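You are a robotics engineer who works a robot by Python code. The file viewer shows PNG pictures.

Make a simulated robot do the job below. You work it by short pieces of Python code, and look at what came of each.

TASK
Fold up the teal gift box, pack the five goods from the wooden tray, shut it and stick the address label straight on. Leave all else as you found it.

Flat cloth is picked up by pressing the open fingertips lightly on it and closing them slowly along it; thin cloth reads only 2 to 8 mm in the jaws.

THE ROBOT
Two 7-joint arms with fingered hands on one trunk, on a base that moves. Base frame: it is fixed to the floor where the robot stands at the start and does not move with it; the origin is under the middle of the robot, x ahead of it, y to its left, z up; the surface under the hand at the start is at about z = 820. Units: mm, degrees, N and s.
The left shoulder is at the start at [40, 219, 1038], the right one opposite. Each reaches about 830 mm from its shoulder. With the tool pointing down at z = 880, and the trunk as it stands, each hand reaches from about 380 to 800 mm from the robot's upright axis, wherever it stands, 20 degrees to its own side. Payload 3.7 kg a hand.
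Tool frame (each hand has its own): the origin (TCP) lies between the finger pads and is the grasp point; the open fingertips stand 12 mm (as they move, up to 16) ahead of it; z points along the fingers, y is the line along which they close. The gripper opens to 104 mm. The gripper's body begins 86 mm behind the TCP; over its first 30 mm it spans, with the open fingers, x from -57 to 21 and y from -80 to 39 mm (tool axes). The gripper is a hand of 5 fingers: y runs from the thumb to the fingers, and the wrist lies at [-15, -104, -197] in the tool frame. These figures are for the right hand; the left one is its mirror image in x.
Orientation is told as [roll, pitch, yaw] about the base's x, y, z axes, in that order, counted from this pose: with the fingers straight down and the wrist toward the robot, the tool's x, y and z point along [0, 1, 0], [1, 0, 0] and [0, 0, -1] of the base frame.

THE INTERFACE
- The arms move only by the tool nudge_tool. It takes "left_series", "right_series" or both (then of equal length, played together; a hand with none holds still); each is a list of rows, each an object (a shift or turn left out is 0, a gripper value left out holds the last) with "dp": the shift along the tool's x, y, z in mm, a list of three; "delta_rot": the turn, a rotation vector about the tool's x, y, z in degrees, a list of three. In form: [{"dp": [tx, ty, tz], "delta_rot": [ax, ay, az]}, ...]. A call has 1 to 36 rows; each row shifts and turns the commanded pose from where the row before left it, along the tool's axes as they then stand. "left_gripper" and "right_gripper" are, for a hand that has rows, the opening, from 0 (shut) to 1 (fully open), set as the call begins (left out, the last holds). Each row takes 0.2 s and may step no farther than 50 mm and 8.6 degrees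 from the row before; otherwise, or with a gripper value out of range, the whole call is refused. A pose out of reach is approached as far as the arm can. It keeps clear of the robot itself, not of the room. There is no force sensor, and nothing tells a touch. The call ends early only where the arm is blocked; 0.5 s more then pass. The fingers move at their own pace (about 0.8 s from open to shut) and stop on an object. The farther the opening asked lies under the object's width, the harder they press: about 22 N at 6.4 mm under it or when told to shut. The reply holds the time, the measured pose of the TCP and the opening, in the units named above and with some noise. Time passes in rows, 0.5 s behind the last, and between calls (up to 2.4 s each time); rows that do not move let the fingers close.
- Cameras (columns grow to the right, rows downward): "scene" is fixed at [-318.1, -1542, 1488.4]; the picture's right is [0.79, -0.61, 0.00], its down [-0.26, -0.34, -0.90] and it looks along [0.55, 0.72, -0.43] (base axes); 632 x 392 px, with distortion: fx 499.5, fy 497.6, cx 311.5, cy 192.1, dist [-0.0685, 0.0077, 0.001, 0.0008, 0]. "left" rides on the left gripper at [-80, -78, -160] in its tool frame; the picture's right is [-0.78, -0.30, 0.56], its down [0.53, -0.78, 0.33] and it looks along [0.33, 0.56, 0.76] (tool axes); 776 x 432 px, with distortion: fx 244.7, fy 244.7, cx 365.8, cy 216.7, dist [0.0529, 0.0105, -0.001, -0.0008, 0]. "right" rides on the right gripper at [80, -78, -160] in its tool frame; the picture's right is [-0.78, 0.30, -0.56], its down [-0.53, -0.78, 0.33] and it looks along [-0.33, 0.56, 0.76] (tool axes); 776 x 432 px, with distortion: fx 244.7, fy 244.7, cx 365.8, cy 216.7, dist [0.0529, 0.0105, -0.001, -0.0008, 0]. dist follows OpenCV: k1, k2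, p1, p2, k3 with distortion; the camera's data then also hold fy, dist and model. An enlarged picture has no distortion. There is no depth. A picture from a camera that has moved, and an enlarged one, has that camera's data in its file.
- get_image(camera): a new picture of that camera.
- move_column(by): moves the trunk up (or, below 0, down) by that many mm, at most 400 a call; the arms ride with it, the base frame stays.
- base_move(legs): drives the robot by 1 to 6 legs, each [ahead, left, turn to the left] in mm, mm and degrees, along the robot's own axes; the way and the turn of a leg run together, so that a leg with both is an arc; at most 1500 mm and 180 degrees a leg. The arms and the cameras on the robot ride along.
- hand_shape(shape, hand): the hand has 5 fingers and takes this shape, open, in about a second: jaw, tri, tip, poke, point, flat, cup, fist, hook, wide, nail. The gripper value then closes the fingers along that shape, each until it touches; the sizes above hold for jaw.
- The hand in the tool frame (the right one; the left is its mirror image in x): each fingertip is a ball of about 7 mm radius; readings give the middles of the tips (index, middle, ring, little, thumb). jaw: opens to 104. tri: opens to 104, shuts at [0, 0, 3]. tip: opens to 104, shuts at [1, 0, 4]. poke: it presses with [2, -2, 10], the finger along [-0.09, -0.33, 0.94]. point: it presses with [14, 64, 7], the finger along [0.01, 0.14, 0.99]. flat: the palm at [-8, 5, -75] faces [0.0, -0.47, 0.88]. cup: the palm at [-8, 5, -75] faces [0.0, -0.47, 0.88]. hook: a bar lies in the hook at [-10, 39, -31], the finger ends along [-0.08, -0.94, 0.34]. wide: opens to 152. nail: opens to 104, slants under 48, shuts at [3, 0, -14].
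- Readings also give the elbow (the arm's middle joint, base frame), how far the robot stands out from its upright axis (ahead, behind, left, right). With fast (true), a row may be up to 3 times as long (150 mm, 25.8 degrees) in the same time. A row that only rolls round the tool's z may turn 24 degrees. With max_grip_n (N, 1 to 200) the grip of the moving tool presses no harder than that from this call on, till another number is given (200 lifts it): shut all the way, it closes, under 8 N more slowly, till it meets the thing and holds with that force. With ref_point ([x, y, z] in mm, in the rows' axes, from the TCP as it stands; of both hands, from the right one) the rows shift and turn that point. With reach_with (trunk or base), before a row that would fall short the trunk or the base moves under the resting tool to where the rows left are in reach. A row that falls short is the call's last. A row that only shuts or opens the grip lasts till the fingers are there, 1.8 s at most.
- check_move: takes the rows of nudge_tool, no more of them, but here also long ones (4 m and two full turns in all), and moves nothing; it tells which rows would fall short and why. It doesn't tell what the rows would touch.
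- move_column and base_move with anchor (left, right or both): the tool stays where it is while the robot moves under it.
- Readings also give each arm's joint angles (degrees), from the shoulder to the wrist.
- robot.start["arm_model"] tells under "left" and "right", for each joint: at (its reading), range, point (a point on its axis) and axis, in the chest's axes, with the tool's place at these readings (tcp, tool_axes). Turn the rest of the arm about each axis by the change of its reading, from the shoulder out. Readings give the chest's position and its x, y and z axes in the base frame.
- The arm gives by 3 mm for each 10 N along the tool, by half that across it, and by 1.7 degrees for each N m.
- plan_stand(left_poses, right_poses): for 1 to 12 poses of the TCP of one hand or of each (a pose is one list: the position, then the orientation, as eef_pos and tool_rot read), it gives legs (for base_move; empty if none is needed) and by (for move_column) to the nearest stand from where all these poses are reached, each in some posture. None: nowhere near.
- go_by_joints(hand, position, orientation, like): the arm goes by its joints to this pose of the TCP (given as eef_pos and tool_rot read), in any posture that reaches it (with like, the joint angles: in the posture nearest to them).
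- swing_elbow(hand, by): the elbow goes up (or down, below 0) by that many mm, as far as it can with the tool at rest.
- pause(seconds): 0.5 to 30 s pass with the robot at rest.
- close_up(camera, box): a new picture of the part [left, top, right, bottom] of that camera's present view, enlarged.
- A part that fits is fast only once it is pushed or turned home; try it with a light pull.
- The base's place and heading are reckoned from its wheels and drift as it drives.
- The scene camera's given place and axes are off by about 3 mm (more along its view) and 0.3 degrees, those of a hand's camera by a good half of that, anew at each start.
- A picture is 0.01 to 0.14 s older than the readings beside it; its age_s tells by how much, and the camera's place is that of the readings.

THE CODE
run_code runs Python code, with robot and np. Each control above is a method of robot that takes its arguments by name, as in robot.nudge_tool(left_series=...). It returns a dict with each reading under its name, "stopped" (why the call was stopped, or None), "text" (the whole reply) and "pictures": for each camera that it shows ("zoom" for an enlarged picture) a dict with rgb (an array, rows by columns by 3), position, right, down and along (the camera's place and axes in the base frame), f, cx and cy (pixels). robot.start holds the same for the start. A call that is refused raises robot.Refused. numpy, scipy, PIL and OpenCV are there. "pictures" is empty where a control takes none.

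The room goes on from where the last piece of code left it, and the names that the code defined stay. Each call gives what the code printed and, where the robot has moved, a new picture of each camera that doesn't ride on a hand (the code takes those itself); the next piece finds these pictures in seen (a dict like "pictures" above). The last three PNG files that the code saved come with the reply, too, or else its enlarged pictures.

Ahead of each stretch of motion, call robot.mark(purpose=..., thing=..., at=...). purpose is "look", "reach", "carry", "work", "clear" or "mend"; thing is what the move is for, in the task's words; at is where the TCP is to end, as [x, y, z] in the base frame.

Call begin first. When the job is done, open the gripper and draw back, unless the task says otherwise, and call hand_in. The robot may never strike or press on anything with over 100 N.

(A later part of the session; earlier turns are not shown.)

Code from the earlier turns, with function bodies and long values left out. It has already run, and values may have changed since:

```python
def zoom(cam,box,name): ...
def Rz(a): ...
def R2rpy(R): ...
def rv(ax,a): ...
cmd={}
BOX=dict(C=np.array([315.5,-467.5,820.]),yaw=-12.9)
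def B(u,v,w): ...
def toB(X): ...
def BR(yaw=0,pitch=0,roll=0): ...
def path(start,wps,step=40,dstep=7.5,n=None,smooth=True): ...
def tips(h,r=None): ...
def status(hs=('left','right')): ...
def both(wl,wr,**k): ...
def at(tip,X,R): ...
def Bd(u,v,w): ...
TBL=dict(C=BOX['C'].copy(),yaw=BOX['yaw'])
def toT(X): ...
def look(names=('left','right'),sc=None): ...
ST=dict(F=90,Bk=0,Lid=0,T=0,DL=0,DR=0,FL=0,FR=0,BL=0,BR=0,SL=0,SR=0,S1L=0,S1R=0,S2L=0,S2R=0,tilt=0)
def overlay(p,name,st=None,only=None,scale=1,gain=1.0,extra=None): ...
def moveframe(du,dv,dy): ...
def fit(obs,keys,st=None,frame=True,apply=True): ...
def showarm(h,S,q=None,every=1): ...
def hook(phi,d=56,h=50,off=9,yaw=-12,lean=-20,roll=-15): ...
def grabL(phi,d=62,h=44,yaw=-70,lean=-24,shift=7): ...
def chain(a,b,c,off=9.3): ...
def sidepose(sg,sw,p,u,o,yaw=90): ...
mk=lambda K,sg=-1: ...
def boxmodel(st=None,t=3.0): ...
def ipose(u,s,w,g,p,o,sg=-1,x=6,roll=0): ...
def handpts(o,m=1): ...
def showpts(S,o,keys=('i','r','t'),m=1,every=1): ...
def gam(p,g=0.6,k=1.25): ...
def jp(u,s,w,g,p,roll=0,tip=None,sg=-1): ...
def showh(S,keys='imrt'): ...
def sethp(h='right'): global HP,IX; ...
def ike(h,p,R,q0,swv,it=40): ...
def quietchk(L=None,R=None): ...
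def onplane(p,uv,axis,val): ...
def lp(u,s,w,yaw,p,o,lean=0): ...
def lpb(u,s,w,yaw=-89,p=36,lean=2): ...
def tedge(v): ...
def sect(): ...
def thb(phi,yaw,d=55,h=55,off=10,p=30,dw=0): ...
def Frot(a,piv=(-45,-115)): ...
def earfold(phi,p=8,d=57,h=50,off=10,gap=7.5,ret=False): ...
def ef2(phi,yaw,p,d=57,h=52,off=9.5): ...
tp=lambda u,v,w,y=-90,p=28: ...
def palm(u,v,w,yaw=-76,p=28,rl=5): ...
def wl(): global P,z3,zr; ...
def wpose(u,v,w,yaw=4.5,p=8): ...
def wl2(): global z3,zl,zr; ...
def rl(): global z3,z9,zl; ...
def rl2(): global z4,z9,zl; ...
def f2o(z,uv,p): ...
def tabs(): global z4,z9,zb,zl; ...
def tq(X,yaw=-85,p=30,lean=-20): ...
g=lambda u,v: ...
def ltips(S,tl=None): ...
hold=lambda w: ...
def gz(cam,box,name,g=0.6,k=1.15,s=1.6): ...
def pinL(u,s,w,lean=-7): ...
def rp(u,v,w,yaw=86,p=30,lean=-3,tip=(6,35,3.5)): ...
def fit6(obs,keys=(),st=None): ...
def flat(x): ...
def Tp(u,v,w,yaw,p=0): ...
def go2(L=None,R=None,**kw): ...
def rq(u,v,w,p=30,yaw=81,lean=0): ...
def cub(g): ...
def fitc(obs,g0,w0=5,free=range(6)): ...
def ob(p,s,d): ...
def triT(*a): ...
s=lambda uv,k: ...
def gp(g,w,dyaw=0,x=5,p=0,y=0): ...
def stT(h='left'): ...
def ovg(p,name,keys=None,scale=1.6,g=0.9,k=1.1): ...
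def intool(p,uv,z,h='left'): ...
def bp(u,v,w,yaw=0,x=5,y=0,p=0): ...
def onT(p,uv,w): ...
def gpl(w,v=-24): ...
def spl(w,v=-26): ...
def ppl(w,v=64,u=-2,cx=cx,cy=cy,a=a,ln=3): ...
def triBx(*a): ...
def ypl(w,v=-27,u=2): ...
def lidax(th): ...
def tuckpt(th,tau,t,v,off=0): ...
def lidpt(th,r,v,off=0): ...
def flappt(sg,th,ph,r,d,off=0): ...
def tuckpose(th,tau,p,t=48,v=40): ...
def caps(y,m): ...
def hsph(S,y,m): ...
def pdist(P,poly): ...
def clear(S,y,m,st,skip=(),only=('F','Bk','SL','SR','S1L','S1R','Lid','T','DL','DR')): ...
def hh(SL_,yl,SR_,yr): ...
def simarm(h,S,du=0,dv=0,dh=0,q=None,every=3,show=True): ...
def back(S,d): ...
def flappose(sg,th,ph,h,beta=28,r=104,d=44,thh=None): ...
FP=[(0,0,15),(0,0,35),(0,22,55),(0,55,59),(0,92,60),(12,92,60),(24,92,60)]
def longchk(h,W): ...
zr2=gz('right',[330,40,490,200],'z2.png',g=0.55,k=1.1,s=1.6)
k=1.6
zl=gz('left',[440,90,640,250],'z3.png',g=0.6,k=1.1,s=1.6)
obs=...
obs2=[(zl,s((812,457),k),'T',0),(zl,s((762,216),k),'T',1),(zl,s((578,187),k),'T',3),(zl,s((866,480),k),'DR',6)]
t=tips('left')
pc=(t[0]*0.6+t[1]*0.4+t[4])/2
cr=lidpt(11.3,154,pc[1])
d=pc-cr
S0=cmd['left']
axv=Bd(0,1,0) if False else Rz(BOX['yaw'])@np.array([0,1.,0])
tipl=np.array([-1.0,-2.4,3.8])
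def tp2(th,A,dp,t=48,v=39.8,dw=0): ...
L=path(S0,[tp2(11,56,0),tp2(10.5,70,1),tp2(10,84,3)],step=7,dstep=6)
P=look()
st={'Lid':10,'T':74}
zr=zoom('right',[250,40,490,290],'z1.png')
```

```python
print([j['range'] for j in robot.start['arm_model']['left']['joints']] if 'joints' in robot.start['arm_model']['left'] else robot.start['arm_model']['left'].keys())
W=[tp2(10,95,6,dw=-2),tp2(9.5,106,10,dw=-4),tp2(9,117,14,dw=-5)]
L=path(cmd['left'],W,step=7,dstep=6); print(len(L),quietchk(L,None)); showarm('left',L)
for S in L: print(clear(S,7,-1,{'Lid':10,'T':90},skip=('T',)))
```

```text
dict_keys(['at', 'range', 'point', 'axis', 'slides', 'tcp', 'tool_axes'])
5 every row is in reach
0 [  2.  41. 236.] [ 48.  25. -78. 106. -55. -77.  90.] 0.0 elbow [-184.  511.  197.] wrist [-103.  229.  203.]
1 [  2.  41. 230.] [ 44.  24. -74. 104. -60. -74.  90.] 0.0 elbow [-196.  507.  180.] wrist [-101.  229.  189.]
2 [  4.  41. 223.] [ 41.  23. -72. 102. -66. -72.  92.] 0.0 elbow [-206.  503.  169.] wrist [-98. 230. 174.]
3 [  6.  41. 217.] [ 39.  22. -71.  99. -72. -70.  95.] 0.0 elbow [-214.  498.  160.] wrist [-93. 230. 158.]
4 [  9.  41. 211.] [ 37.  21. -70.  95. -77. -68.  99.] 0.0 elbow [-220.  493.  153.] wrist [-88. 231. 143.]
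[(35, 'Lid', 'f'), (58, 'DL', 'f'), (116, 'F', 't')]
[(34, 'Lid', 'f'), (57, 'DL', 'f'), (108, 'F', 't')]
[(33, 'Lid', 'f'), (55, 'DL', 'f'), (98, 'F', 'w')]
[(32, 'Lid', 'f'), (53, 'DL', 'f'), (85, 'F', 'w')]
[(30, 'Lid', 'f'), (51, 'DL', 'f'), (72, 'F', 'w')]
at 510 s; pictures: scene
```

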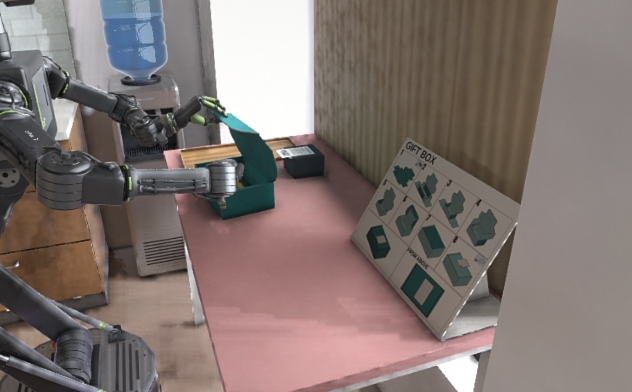

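```python
go2(L,None)
P=look()
st={'Lid':9,'T':100}
overlay(P['left'],'ol.png',st=st,scale=1.7,gain=1.4); zr=zoom('right',[250,40,490,290],'z1.png'); overlay(zr,'z1.png',st=st,scale=1.7,gain=1.5)
zs=gz('scene',[185,80,305,230],'z3.png',g=0.6,k=1.1,s=1.8)
```

```text
left B [  5.1  43.  224.3] err [-3.8  1.9 13.4] rpy [  9.6 -82.5 -14.9] aerr 2.7 w 0.8 q [ 52.  24. -88.  96. -68. -83. 103.]
   index [  8.9  31.8 228.4] mid [  9.7  54.2 230.8] thumb [  6.1  40.3 215.7] | tool [-10.7, 4.9, 4.2] [-2.7, -8.3, 2.3]
at 511 s; pictures: scene, ol.png, z1.png, z3.png
```

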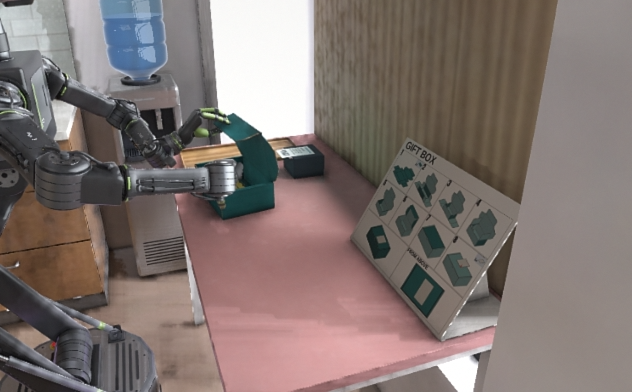

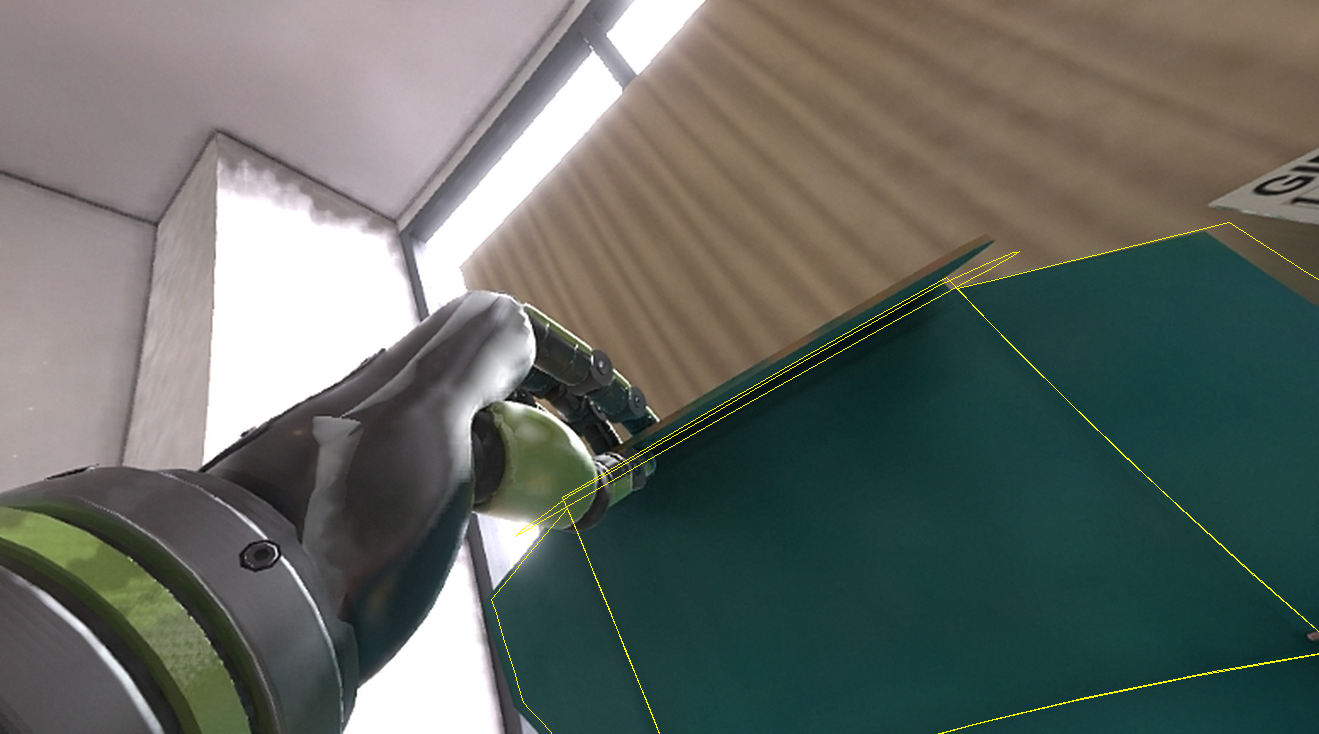

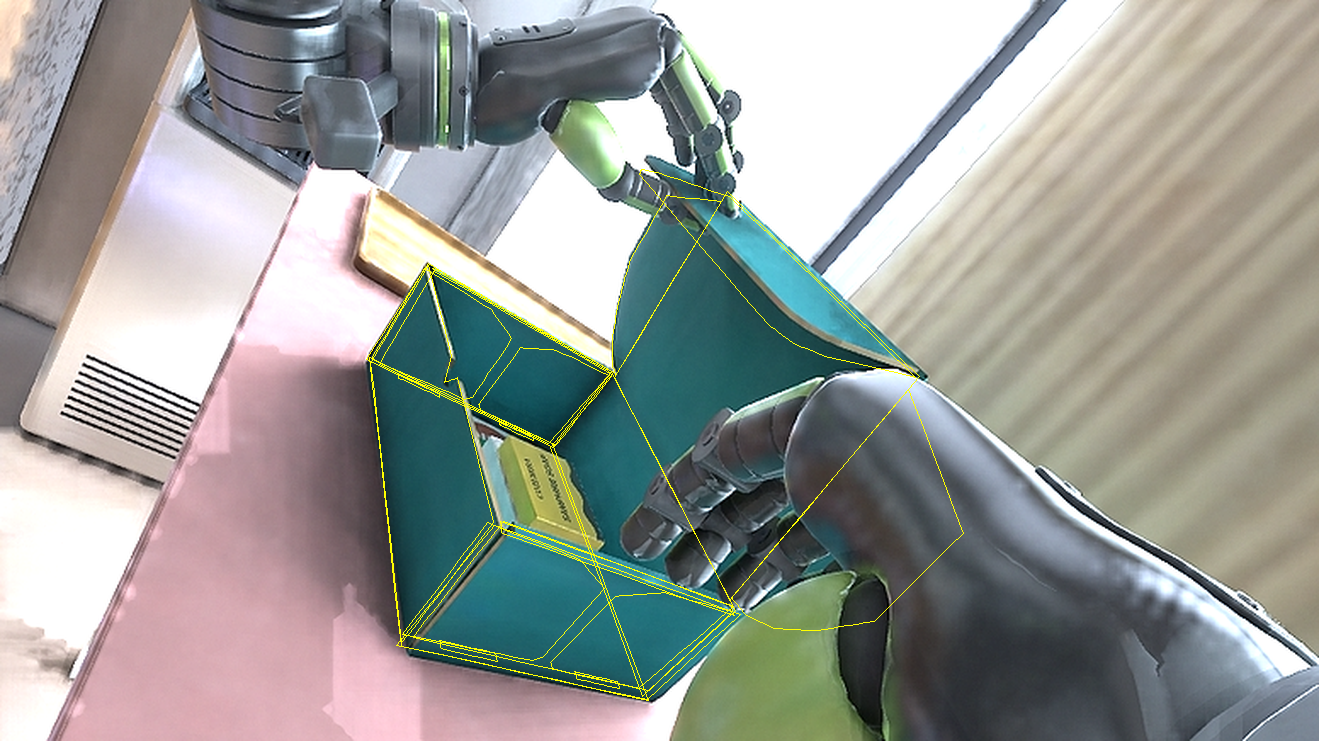

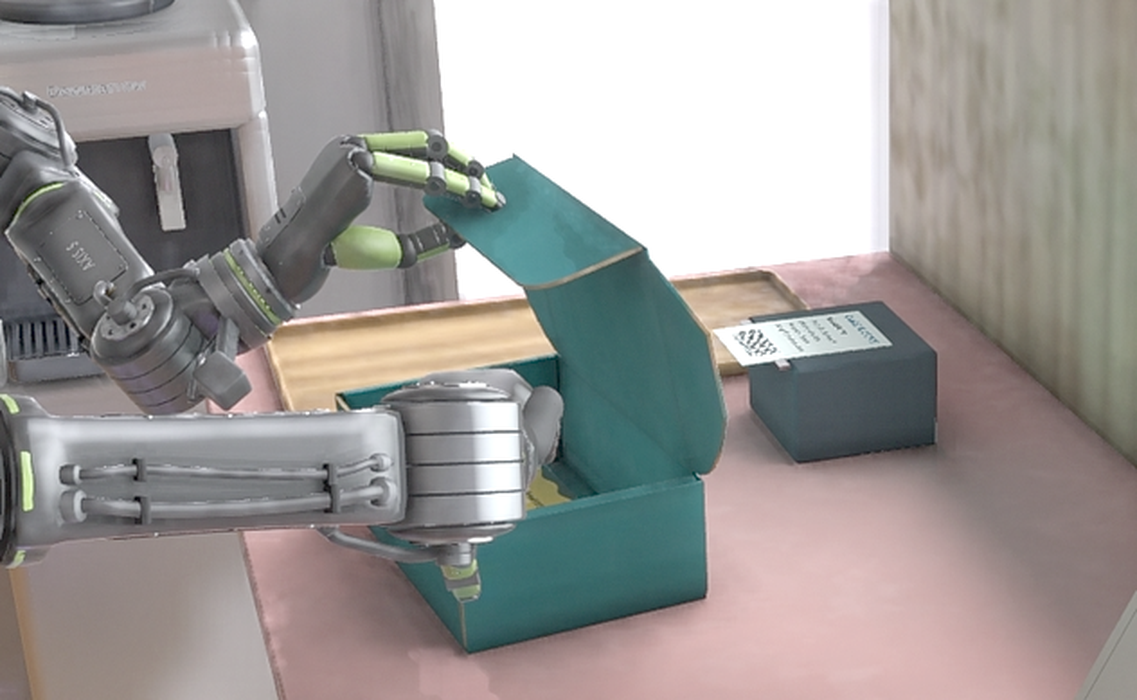

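```python
W=[tp2(9,85,6),tp2(8.5,62,-2),tp2(7,42,-10)]
L=path(cmd['left'],W,step=14,dstep=6.5); print(len(L))
robot.mark(purpose='clear',thing='lid tuck flap of the teal gift box',at=[float(x) for x in back(W[-1],45)[0]])
go2(L,None)
S=cmd['left']
go2([S,back(S,2),back(S,10),back(S,25),back(S,45)],None,lg=0.33)
P=look()
st={'Lid':5,'T':28}
overlay(P['left'],'ol.png',st=st,scale=1.7,gain=1.4); zr=gz('right',[250,40,490,290],'z1.png',g=0.55,k=1.1,s=1.7)
zs=gz('scene',[185,80,305,230],'z3.png',g=0.6,k=1.1,s=1.8)
```

```text
6
left B [ 26.   43.3 275.2] err [-0.4  2.2  0.1] rpy [ -1.6 -55.9  -4.7] aerr 0.2 w 0.0 q [ 60.  26. -73. 111. -25. -81.  80.]
   index [ 31.1  32.  277.1] mid [ 31.4  54.1 276.4] thumb [ 23.6  39.7 268.3] | tool [-10.7, 4.9, 4.2] [-3.7, -6.9, 2.2]
left B [-11.6  46.3 300.3] err [-1.   0.9  0.1] rpy [ -1.7 -56.1  -4.5] aerr 0.2 w 49.6 q [ 61.  26. -73. 120. -24. -88.  76.]
   index [  9.2  38.3 325. ] mid [ 10.7  56.  324.5] thumb [-28.1  46.9 271.6] | tool [-6.3, 32.5, 4.2] [-0.7, -33.0, 2.4]
at 516 s; pictures: scene, ol.png, z1.png, z3.png
```

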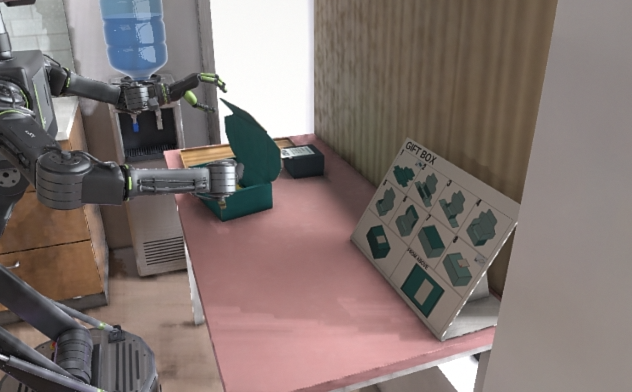

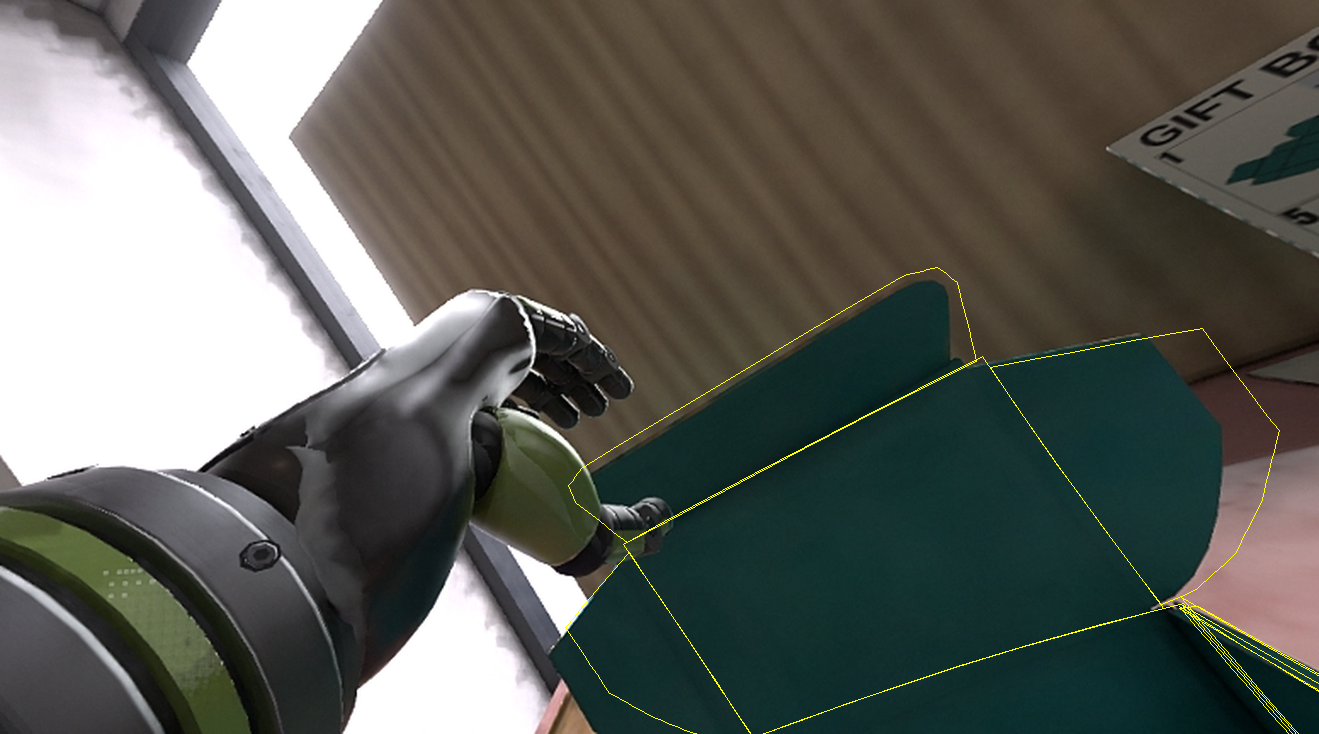

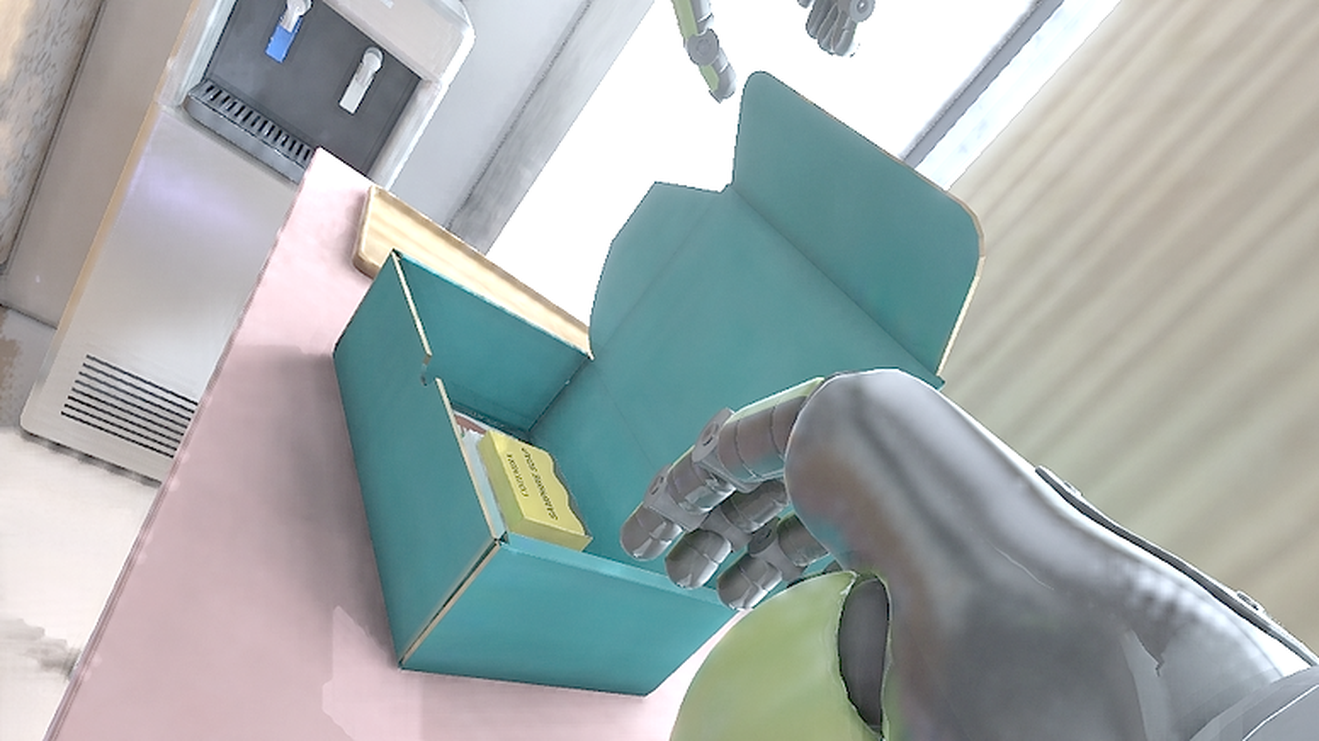

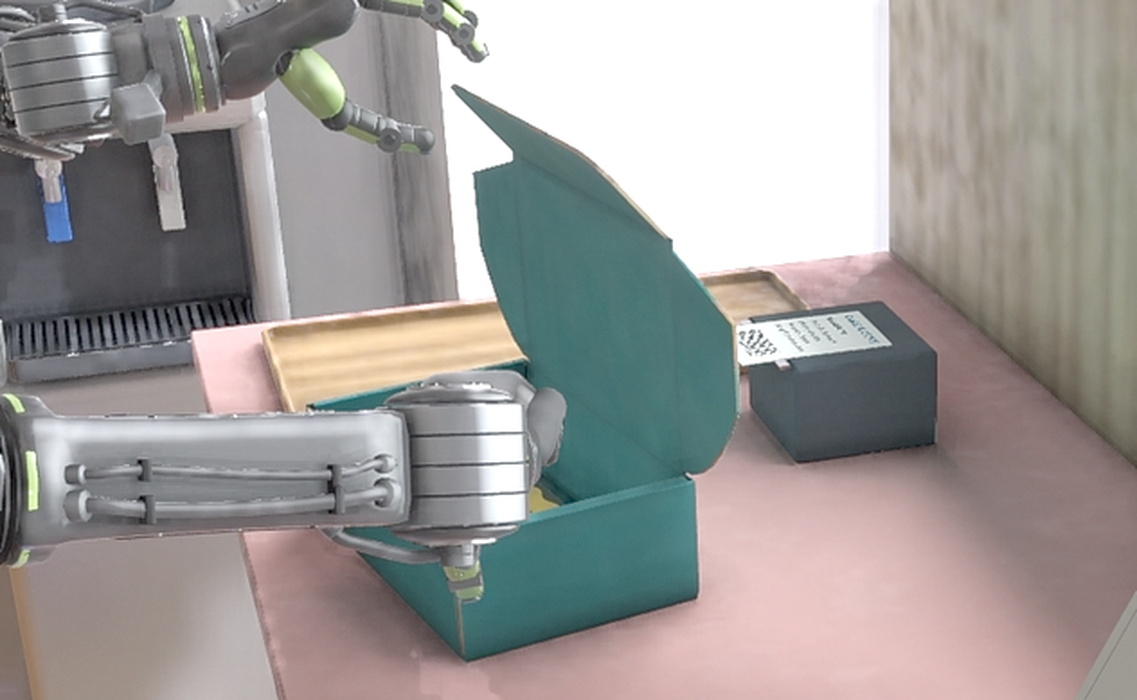

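```python
k=1.7
zl=gz('left',[530,150,776,400],'z2.png',g=0.5,k=1.1,s=1.7)
obs=[(zr,s((400,668),k),'SR',0),(zr,s((499,544),k),'SR',1),(zr,s((648,695),k),'SR',3),(zr,s((393,250),k),'F',5),(zr,s((334,352),k),'SL',0),(zr,s((592,358),k),'Lid',3),
     (zr,s((937,373),k),'T',0),(zr,s((733,183),k),'T',7),(zr,s((656,182),k),'DL',5),(zr,s((612,241),k),'DL',4),(zr,s((980,256),k),'T',1)]
fit(obs,['Lid','T'],st={'Lid':0,'T':38},apply=False)
fit6(obs,['Lid','T'],st={'Lid':0,'T':38})
```

```text
frame [-12.8  -4.6   5.1] {'Lid': np.float64(2.0), 'T': np.float64(33.7)} res mm [-1.5 -2.3 -0.8 -1.2 -1.6 -0.8  2.3  1.5  0.   0.3 -0.3  2.5 -2.1  3.3 -4.6  1.3 -1.2 -1.9 -1.4  1.4  1.1  6.8]
6dof [-14.3  -8.6   2.8  -0.6  -0.7   4.9   0.7  40.1] res [-1.5 -1.7 -1.  -2.3  1.5 -0.6  0.9  1.1 -0.7  1.2  0.5  1.5  2.1  0.  -2.5 -0.3  0.2 -2.8 -0.4  0.6  0.8  3.4]
at 516 s; pictures: z2.png
```

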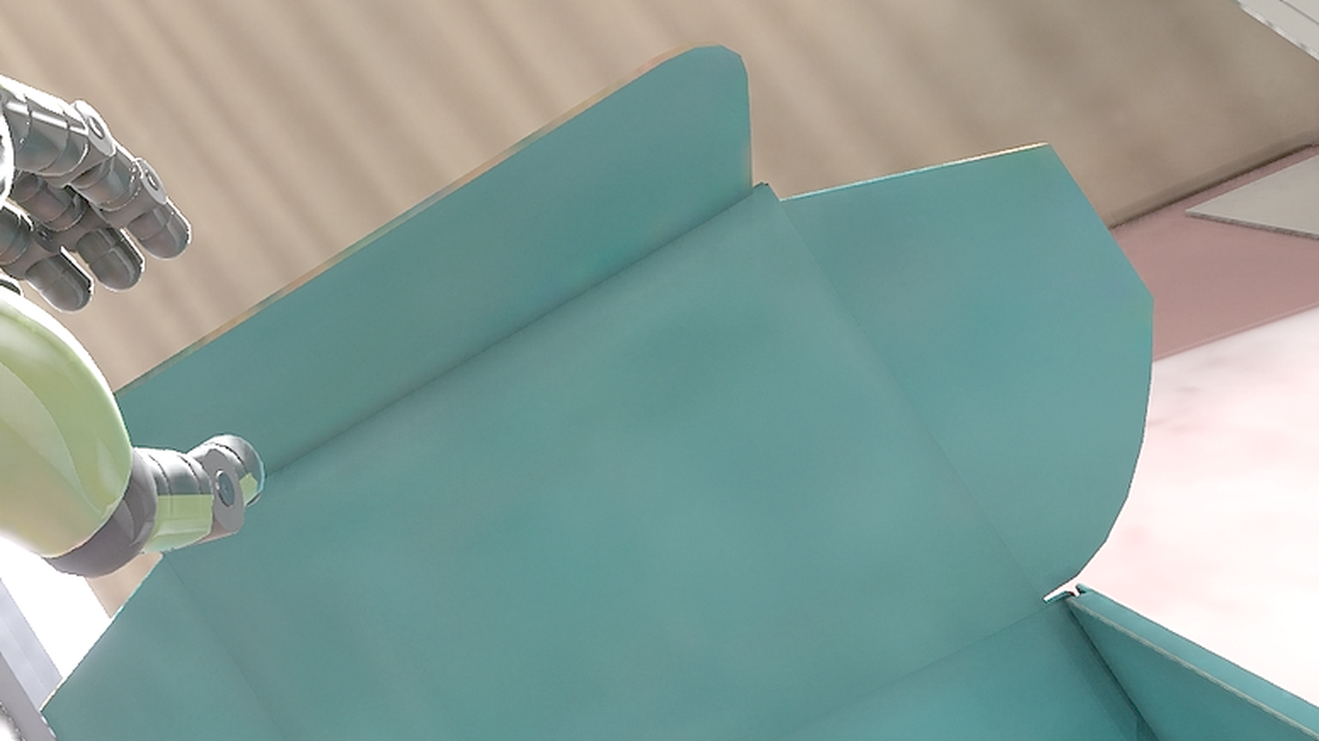

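```python
obsl=[(zl,s((752,188),k),'T',0),(zl,s((748,80),k),'T',1),(zl,s((779,200),k),'DR',6),(zl,s((1047,146),k),'DR',5),(zl,s((1153,298),k),'DR',4),(zl,s((1128,497),k),'DR',3),(zl,s((1077,576),k),'DR',2),(zl,s((1044,600),k),'DR',0),(zl,s((41,711),k),'DL',5),(zl,s((163,556),k),'DL',6)]
fit(obsl,['Lid','T'],st={'Lid':0,'T':38},apply=False)
fit6(obsl,['Lid','T'],st={'Lid':0,'T':38})
fit(obs+obsl,['Lid','T'],st={'Lid':0,'T':38},apply=False)
for a,b,n in [((937,373),(752,188),'T0'),((980,256),(748,80),'T1'),((656,182),(41,711),'DL5')]:
    print(n,triBx((zr,s(a,k)),(zl,s(b,k))))
```

```text
frame [-11.4   8.1   3.5] {'Lid': np.float64(1.8), 'T': np.float64(41.3)} res mm [ -2.3   6.2  -1.8   2.6  -4.1   5.9   1.7   3.6   1.6   6.5   5.3 -19.   12.1 -16.   -5.9   5.   -4.7  -2.1  -5.1   2.4]
6dof [-8.3  6.9 -5.8  1.8 -3.6  5.9 -3.5 38.1] res [  0.6   6.5  -0.2   0.   -1.5   6.4   0.3   6.5  -0.7   9.    3.8 -17.7  11.5 -14.7  -5.3   6.7  -5.8  -2.5  -2.7  -0.2]
frame [-11.6   1.2   5.2] {'Lid': np.float64(1.0), 'T': np.float64(37.4)} res mm [ -0.7  -6.6  -0.6  -4.7  -2.5  -5.6   2.8  -0.4   0.8  -2.2  -1.1  -0.2  -3.8   1.7  -4.7   1.2  -1.1  -2.4  -1.6  -0.1  -3.    6.6  -0.7   3.3  -2.9  -2.5
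  -2.7   3.1  -0.1   1.   -0.1   3.    4.7 -23.4  12.6 -20.4  -3.9   1.3  -2.6  -0.6  -1.7   1.4]
T0 (array([  72.7, -105.6,  238.7]), [0.4, 0.4])
T1 (array([  34.1, -106.4,  280.2]), [4.1, 4.1])
DL5 (array([ 47.5, 192.5, 202.9]), [0.7, 0.7])
at 516 s; pictures: none, as the robot has not moved
```

```python
obsl2=[o for i,o in enumerate(obsl) if i not in (5,6)]
fit(obs+obsl2,['Lid','T'],st={'Lid':0,'T':38},apply=True)
print(toT(BOX['C']),BOX['yaw']-TBL['yaw'])
th=ST['Lid']
WLa=[(B(-5,120,290),BR(-25,-48)),(B(20,200,235),flappose(1,0,0,45,beta=33)[1]),flappose(1,th,0,15,d=100,r=120)]
WRa=[(B(0,-255,170),flappose(-1,0,0,20,beta=40)[1]),flappose(-1,th,0,15,d=100,r=116)]
L,R=both(WLa,WRa,step=36)
print(len(L),quietchk(L,R))
for a,b in zip(L,R): print(toB(a[0]).round(),clear(a,32,-1,{})[:2],toB(b[0]).round(),clear(b,32,1,{})[:2])
longchk('left',WLa+[flappose(1,*f) for f in FP]); longchk('right',WRa+[flappose(-1,*f) for f in FP])
q=showarm('left',L+[flappose(1,*f) for f in FP],every=2); q=showarm('right',R+[flappose(-1,*f) for f in FP],every=2)
print(robot.start['arm_model']['left']['range'],robot.start['arm_model']['right']['range'])
```

```text
frame [-11.9  -2.5   5.7] {'Lid': np.float64(0.7), 'T': np.float64(38.2)} res mm [ 0.3 -3.1  0.7 -1.6 -1.1 -3.   2.   0.8 -0.2 -0.5 -1.2  0.8 -1.4  3.9 -3.6  2.2 -0.8 -1.9 -1.7  0.5 -0.6  8.8  1.3  1.6 -0.3 -4.  -0.7  1.4  1.3 -0.6  1.5
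  1.2 -1.3 -0.3 -0.5 -1.   0.8  0.2]
[109.7 172.3   0. ] 12.574168919255403
17 every row is in reach
[ -1.  88. 295.] [(15, 'T', 'f'), (88, 'Lid', 'f')] [-110. -238.  140.] [(103, 'S1R', 'f'), (103, 'SR', 'f')]
[ -5. 118. 291.] [(17, 'T', 'f'), (85, 'Lid', 'f')] [-108. -243.  140.] [(108, 'S1R', 'f'), (108, 'SR', 'f')]
[ -6. 132. 286.] [(19, 'T', 'f'), (81, 'Lid', 'f')] [-104. -247.  141.] [(113, 'S1R', 'f'), (113, 'SR', 'f')]
[ -6. 143. 281.] [(26, 'T', 'f'), (81, 'Lid', 'f')] [ -99. -251.  142.] [(115, 'table', 't'), (118, 'S1R', 'f')]
[ -5. 153. 276.] [(35, 'T', 'f'), (81, 'Lid', 'f')] [ -93. -254.  144.] [(117, 'table', 't'), (123, 'S1R', 'f')]
[ -4. 162. 271.] [(44, 'T', 'f'), (79, 'DL', 'f')] [ -86. -256.  145.] [(120, 'table', 't'), (127, 'S1R', 'f')]
[ -2. 169. 267.] [(53, 'T', 'f'), (75, 'DL', 'f')] [ -78. -257.  148.] [(123, 'table', 't'), (131, 'DR', 'f')]
[  1. 176. 262.] [(61, 'T', 'f'), (70, 'DL', 'f')] [ -69. -258.  150.] [(123, 'DR', 'f'), (127, 'table', 't')]
[  4. 181. 257.] [(65, 'DL', 'f'), (70, 'T', 'f')] [ -59. -258.  153.] [(116, 'DR', 'f'), (132, 'table', 't')]
[  7. 187. 252.] [(59, 'DL', 'f'), (78, 'T', 'f')] [ -49. -258.  156.] [(107, 'DR', 'f'), (134, 'S1R', 't')]
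[ 11. 191. 246.] [(53, 'DL', 'f'), (80, 'T', 't')] [ -37. -258.  159.] [(99, 'DR', 'f'), (133, 'S1R', 't')]
[ 16. 196. 240.] [(49, 'DL', 'f'), (80, 'T', 't')] [ -25. -257.  162.] [(90, 'DR', 'f'), (133, 'S1R', 't')]
[ 21. 201. 234.] [(45, 'DL', 'f'), (80, 'T', 't')] [ -13. -256.  166.] [(83, 'DR', 'f'), (133, 'S1R', 't')]
[ 30. 205. 227.] [(37, 'DL', 'f'), (85, 'T', 't')] [   1. -255.  170.] [(76, 'DR', 'f'), (134, 'S1R', 't')]
[ 43. 210. 220.] [(30, 'DL', 'f'), (88, 'Lid', 't')] [  21. -248.  177.] [(60, 'DR', 'f'), (130, 'Lid', 'f')]
[ 60. 214. 212.] [(29, 'DL', 'f'), (87, 'Lid', 't')] [  48. -234.  188.] [(41, 'DR', 'f'), (113, 'Lid', 't')]
[ 77. 218. 204.] [(28, 'DL', 't'), (87, 'Lid', 't')] [  77. -218.  200.] [(28, 'DR', 't'), (87, 'Lid', 't')]
every row is in reach
left fingertips at the last pose, as now bent (base frame): [[337.0, -146.0, 992.0], [337.0, -142.0, 976.0], [333.0, -136.0, 961.0], [324.0, -124.0, 948.0], [302.0, -197.0, 973.0]]
every row is in reach
right fingertips at the last pose, as now bent (base frame): [[316.0, -427.0, 993.0], [315.0, -431.0, 977.0], [311.0, -437.0, 962.0], [299.0, -446.0, 949.0], [287.0, -364.0, 973.0]]
0 [ -1.  88. 295.] [ 59.  37. -68. 128. -15. -79.  74.] 0.0 elbow [-176.  574.  260.] wrist [-127.  294.  333.]
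2 [ -6. 132. 286.] [ 56.  50. -63. 133.  -4. -69.  78.] 0.0 elbow [-218.  628.  274.] wrist [-134.  355.  341.]
4 [ -5. 153. 276.] [ 49.  50. -57. 134.  -5. -74.  88.] 0.0 elbow [-233.  630.  256.] wrist [-140.  362.  334.]
6 [ -2. 169. 267.] [ 42.  48. -50. 134.  -5. -78.  97.] 0.0 elbow [-244.  623.  233.] wrist [-141.  366.  331.]
8 [  4. 181. 257.] [ 36.  43. -41. 133.  -4. -82. 103.] 0.0 elbow [-254.  606.  203.] wrist [-137.  369.  330.]
10 [ 11. 191. 246.] [ 29.  36. -31. 131.  -3. -85. 105.] 0.0 elbow [-264.  575.  167.] wrist [-128.  372.  330.]
12 [ 21. 201. 234.] [ 24.  26. -20. 129.  -2. -87. 105.] 0.0 elbow [-274.  533.  134.] wrist [-116.  381.  329.]
14 [ 43. 210. 220.] [ 19.  34. -12. 122.  19. -65.  95.] 0.0 elbow [-301.  574.  146.] wrist [-91. 448. 307.]
16 [ 77. 218. 204.] [ 23.  43. -15. 106.  47. -44.  75.] 0.0 elbow [-297.  612.  180.] wrist [-40. 514. 282.]
18 [ 77. 162. 188.] [ 21.  20. -16. 112.   2. -62.  96.] 0.0 elbow [-281.  500.  116.] wrist [-54. 392. 268.]
20 [ 40. 142. 188.] [ 19.   2. -25. 114. -38. -80. 112.] 0.0 elbow [-290.  401.   95.] wrist [-87. 278. 268.]
22 [ 11. 115. 176.] [ 11.   1. -33. 112. -57. -70. 127.] 0.0 elbow [-332.  395.   82.] wrist [-120.  239.  210.]
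23 [ -7. 115. 160.] [  1.  -2. -30. 106. -80. -54. 145.] 0.0 elbow [-385.  378.   74.] wrist [-140.  235.  147.]
0 [-110. -238.  140.] [ 40.  53. -35.  75. 125. -69. -73.] 0.0 elbow [-280. -286.  248.] wrist [  13. -272.  254.]
2 [-104. -247.  141.] [ 33.  47. -18.  75. 114. -72. -58.] 0.0 elbow [-284. -266.  214.] wrist [   7. -280.  249.]
4 [ -93. -254.  144.] [ 31.  44. -13.  76. 107. -70. -45.] 0.0 elbow [-285. -256.  202.] wrist [   4. -280.  248.]
6 [ -78. -257.  148.] [ 31.  42. -11.  77. 102. -67. -31.] 0.0 elbow [-283. -250.  197.] wrist [   5. -275.  251.]
8 [ -59. -258.  153.] [ 32.  41. -11.  77.  96. -63. -17.] 0.0 elbow [-277. -246.  196.] wrist [   9. -265.  257.]
10 [ -37. -258.  159.] [ 34.  41. -14.  78.  89. -60.  -0.] 0.0 elbow [-267. -242.  200.] wrist [  19. -250.  266.]
12 [ -13. -256.  166.] [ 38.  40. -17.  77.  81. -58.  17.] 0.0 elbow [-252. -237.  207.] wrist [  33. -232.  278.]
14 [  21. -248.  177.] [ 44.  35. -19.  69.  82. -58.  20.] 0.0 elbow [-223. -217.  214.] wrist [  63. -223.  281.]
16 [  77. -218.  200.] [ 55.  25. -18.  49.  87. -60.   9.] 0.0 elbow [-170. -168.  239.] wrist [ 119. -201.  278.]
18 [  77. -162.  188.] [ 41.  26. -25.  81.  50. -43.  60.] 0.0 elbow [-216. -171.  184.] wrist [ 55. -96. 267.]
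20 [  40. -142.  188.] [ 28.  14. -20. 103.   1. -59.  94.] 0.0 elbow [-258. -109.  125.] wrist [-23.  -7. 267.]
22 [  11. -115.  176.] [ 15.  10. -20. 107. -15. -43. 103.] 0.0 elbow [-318.  -90.   93.] wrist [-70.  14. 210.]
23 [  -7. -115.  160.] [  6.   4. -13. 103. -29. -19. 108.] 0.0 elbow [-367.  -54.   77.] wrist [-90.  10. 147.]
[[-66.0, 170.0], [-23.0, 147.0], [-147.0, 147.0], [2.0, 144.0], [-164.0, 164.0], [-115.0, 115.0], [-172.0, 172.0]] [[-66.0, 170.0], [-23.0, 147.0], [-147.0, 147.0], [2.0, 144.0], [-164.0, 164.0], [-115.0, 115.0], [-172.0, 172.0]]
at 516 s; pictures: scene
```

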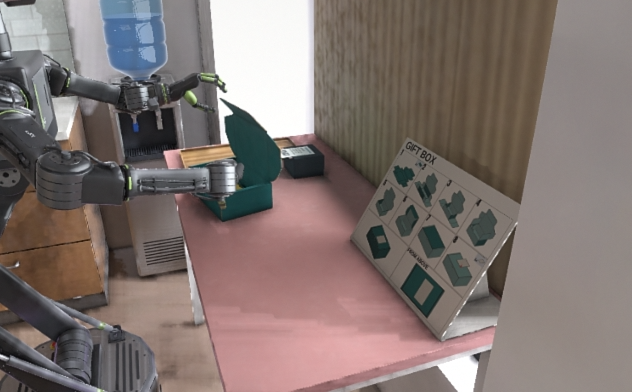

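```python
WLa=[(B(-8,120,290),BR(-25,-48)),(B(20,200,235),flappose(1,0,0,45,beta=33)[1]),flappose(1,th,0,17,d=92,r=118)]
WRa=[(B(-15,-245,168),flappose(-1,0,0,15,beta=40)[1]),flappose(-1,th,0,17,d=92,r=116)]
L,R=both(WLa,WRa,step=36)
print(len(L),quietchk(L,R),min(clear(a,32,-1,{})[0] for a in L),min(clear(b,32,1,{})[0] for b in R))
robot.mark(purpose='reach',thing='dust flaps of the lid',at=[float(x) for x in flappose(1,th,0,17)[0]])
go2(L,R,lg=0.33,rg=0.33,max_grip_n=16)
P=look()
overlay(P['left'],'ol.png',scale=1.7,gain=1.6); overlay(P['right'],'or.png',scale=1.7,gain=1.6)
zs=gz('scene',[185,80,305,230],'z3.png',g=0.6,k=1.1,s=1.8)
```

```text
17 every row is in reach (16, 'T', 'f') (23, 'DR', 't')
left B [ 75.3 210.9 201.6] err [-1.5  0.9 -0.5] rpy [-62.2  -0.6  16.9] aerr 0.1 w 49.6 q [ 41.  61. -48. 108.  33. -31. 111.]
   index [108.3 214.  205.6] mid [105.6 222.  189.9] thumb [ 44.4 199.  200.8] | tool [-6.3, 32.5, 4.2] [-0.7, -33.0, 2.4]
right B [  76.9 -208.6  201.2] err [0.1 1.4 1.1] rpy [ 62.1  -0.7 -17. ] aerr 0.1 w 50.2 q [ 72.  41. -76.  56. 138. -34.   4.]
   index [ 109.3 -212.5  204.7] mid [ 106.7 -218.7  190.2] thumb [  47.1 -195.4  199.2] | tool [5.4, 32.2, 3.6] [0.4, -32.4, 4.2]
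at 521 s; pictures: scene, ol.png, or.png, z3.png
```

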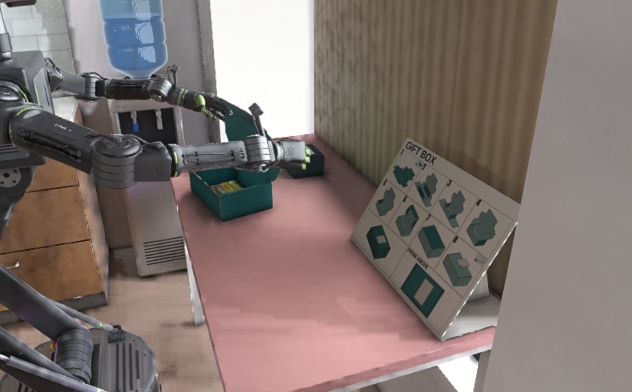

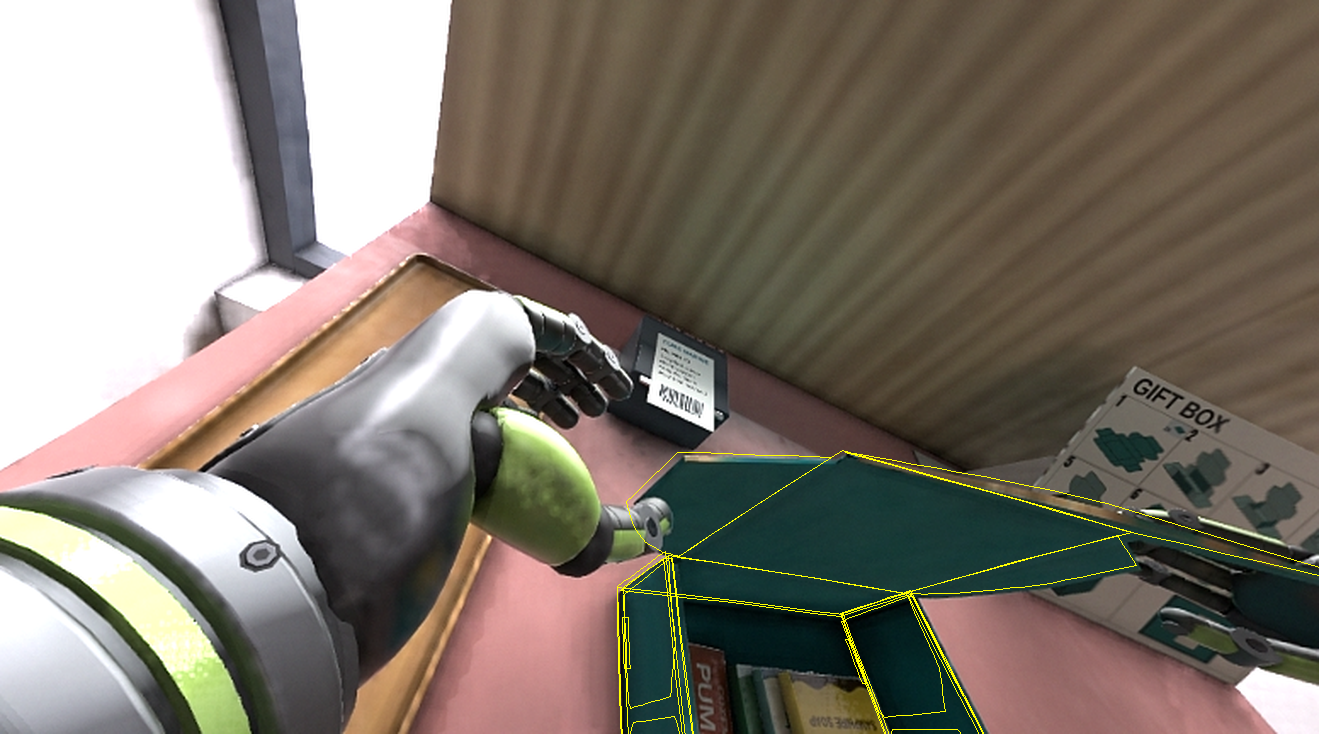

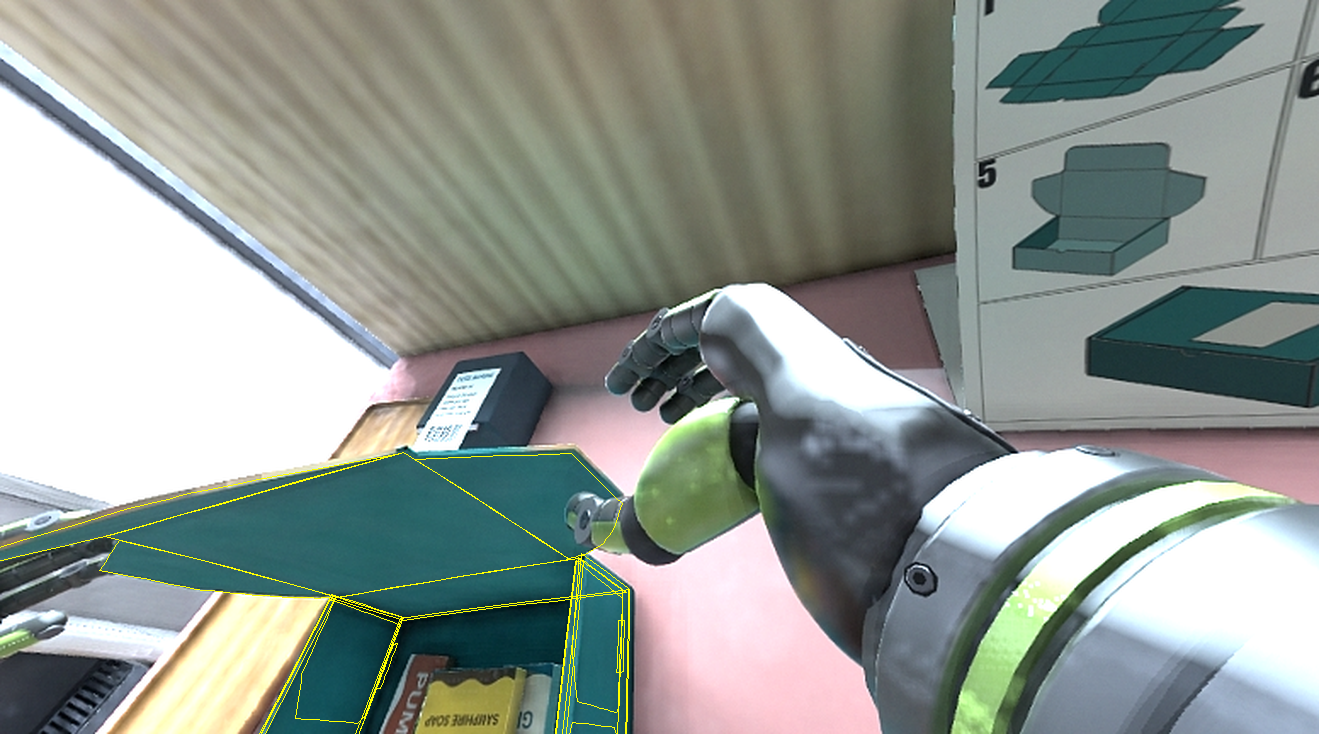

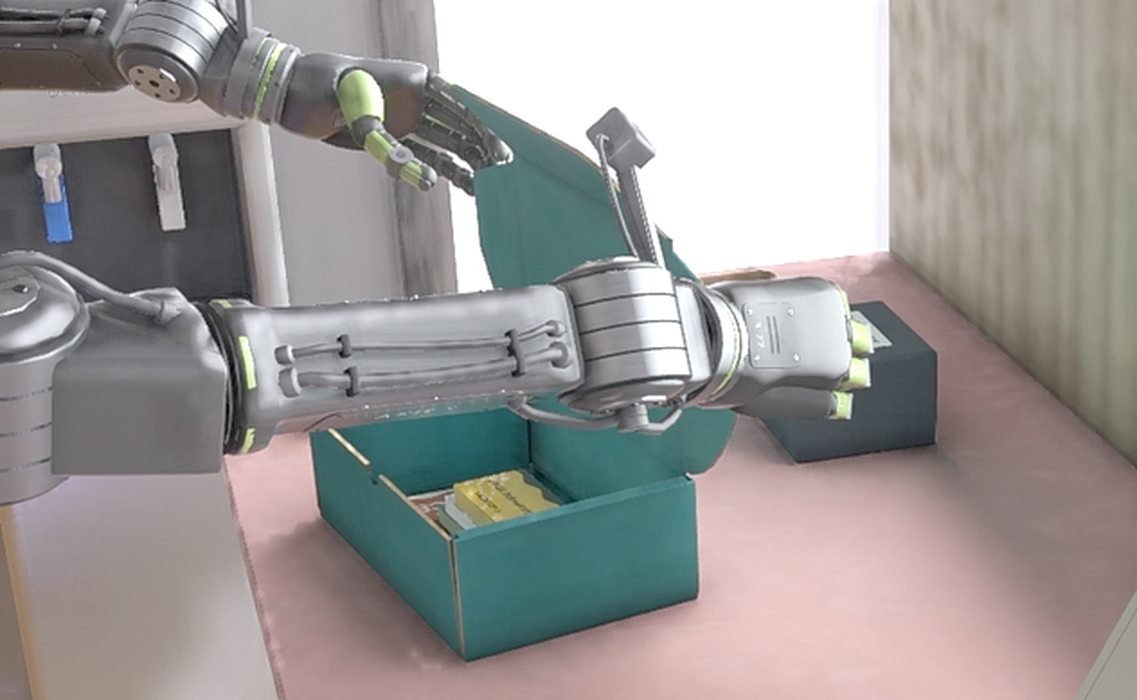

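```python
lab_l=gz('left',[355,180,445,270],'z1.png',g=0.9,k=1.2,s=1.7)
lab_r=gz('right',[235,195,335,275],'z2.png',g=0.9,k=1.2,s=1.7)
for f in [(0.7,0,17),(0.7,0,35),(1,22,55),(1,55,59),(1,92,60),(12,92,60),(24,92,60),(32,92,60)]:
    st={'Lid':f[0],'DL':f[1],'DR':f[1]}
    a,b=flappose(1,*f),flappose(-1,*f)
    print(f,clear(a,8,-1,st,skip=('DL',)),hh(a,8,b,8))
```

```text
(0.7, 0, 17) [(33, 'Lid', 't'), (56, 'T', 'f'), (87, 'S1L', 'f')] (297, 't', 't')
(0.7, 0, 35) [(30, 'Lid', 't'), (56, 'T', 't'), (87, 'S1L', 'f')] (291, 't', 't')
(1, 22, 55) [(30, 'Lid', 't'), (56, 'T', 't'), (83, 'S1L', 'f')] (244, 'c', 'c')
(1, 55, 59) [(34, 'Lid', 'f'), (54, 'T', 'f'), (73, 'S1L', 'f')] (190, 'c', 'c')
(1, 92, 60) [(29, 'Lid', 'f'), (50, 'T', 'f'), (64, 'S1L', 'f')] (131, 'c', 'c')
(12, 92, 60) [(29, 'Lid', 'f'), (50, 'S1L', 'f'), (50, 'SL', 'f')] (131, 'c', 'c')
(24, 92, 60) [(29, 'Lid', 'f'), (32, 'S1L', 'f'), (32, 'SL', 'f')] (131, 'c', 'c')
(32, 92, 60) [(19, 'S1L', 'f'), (19, 'SL', 'f'), (29, 'Lid', 'f')] (131, 'c', 'c')
at 521 s; pictures: z1.png, z2.png
```

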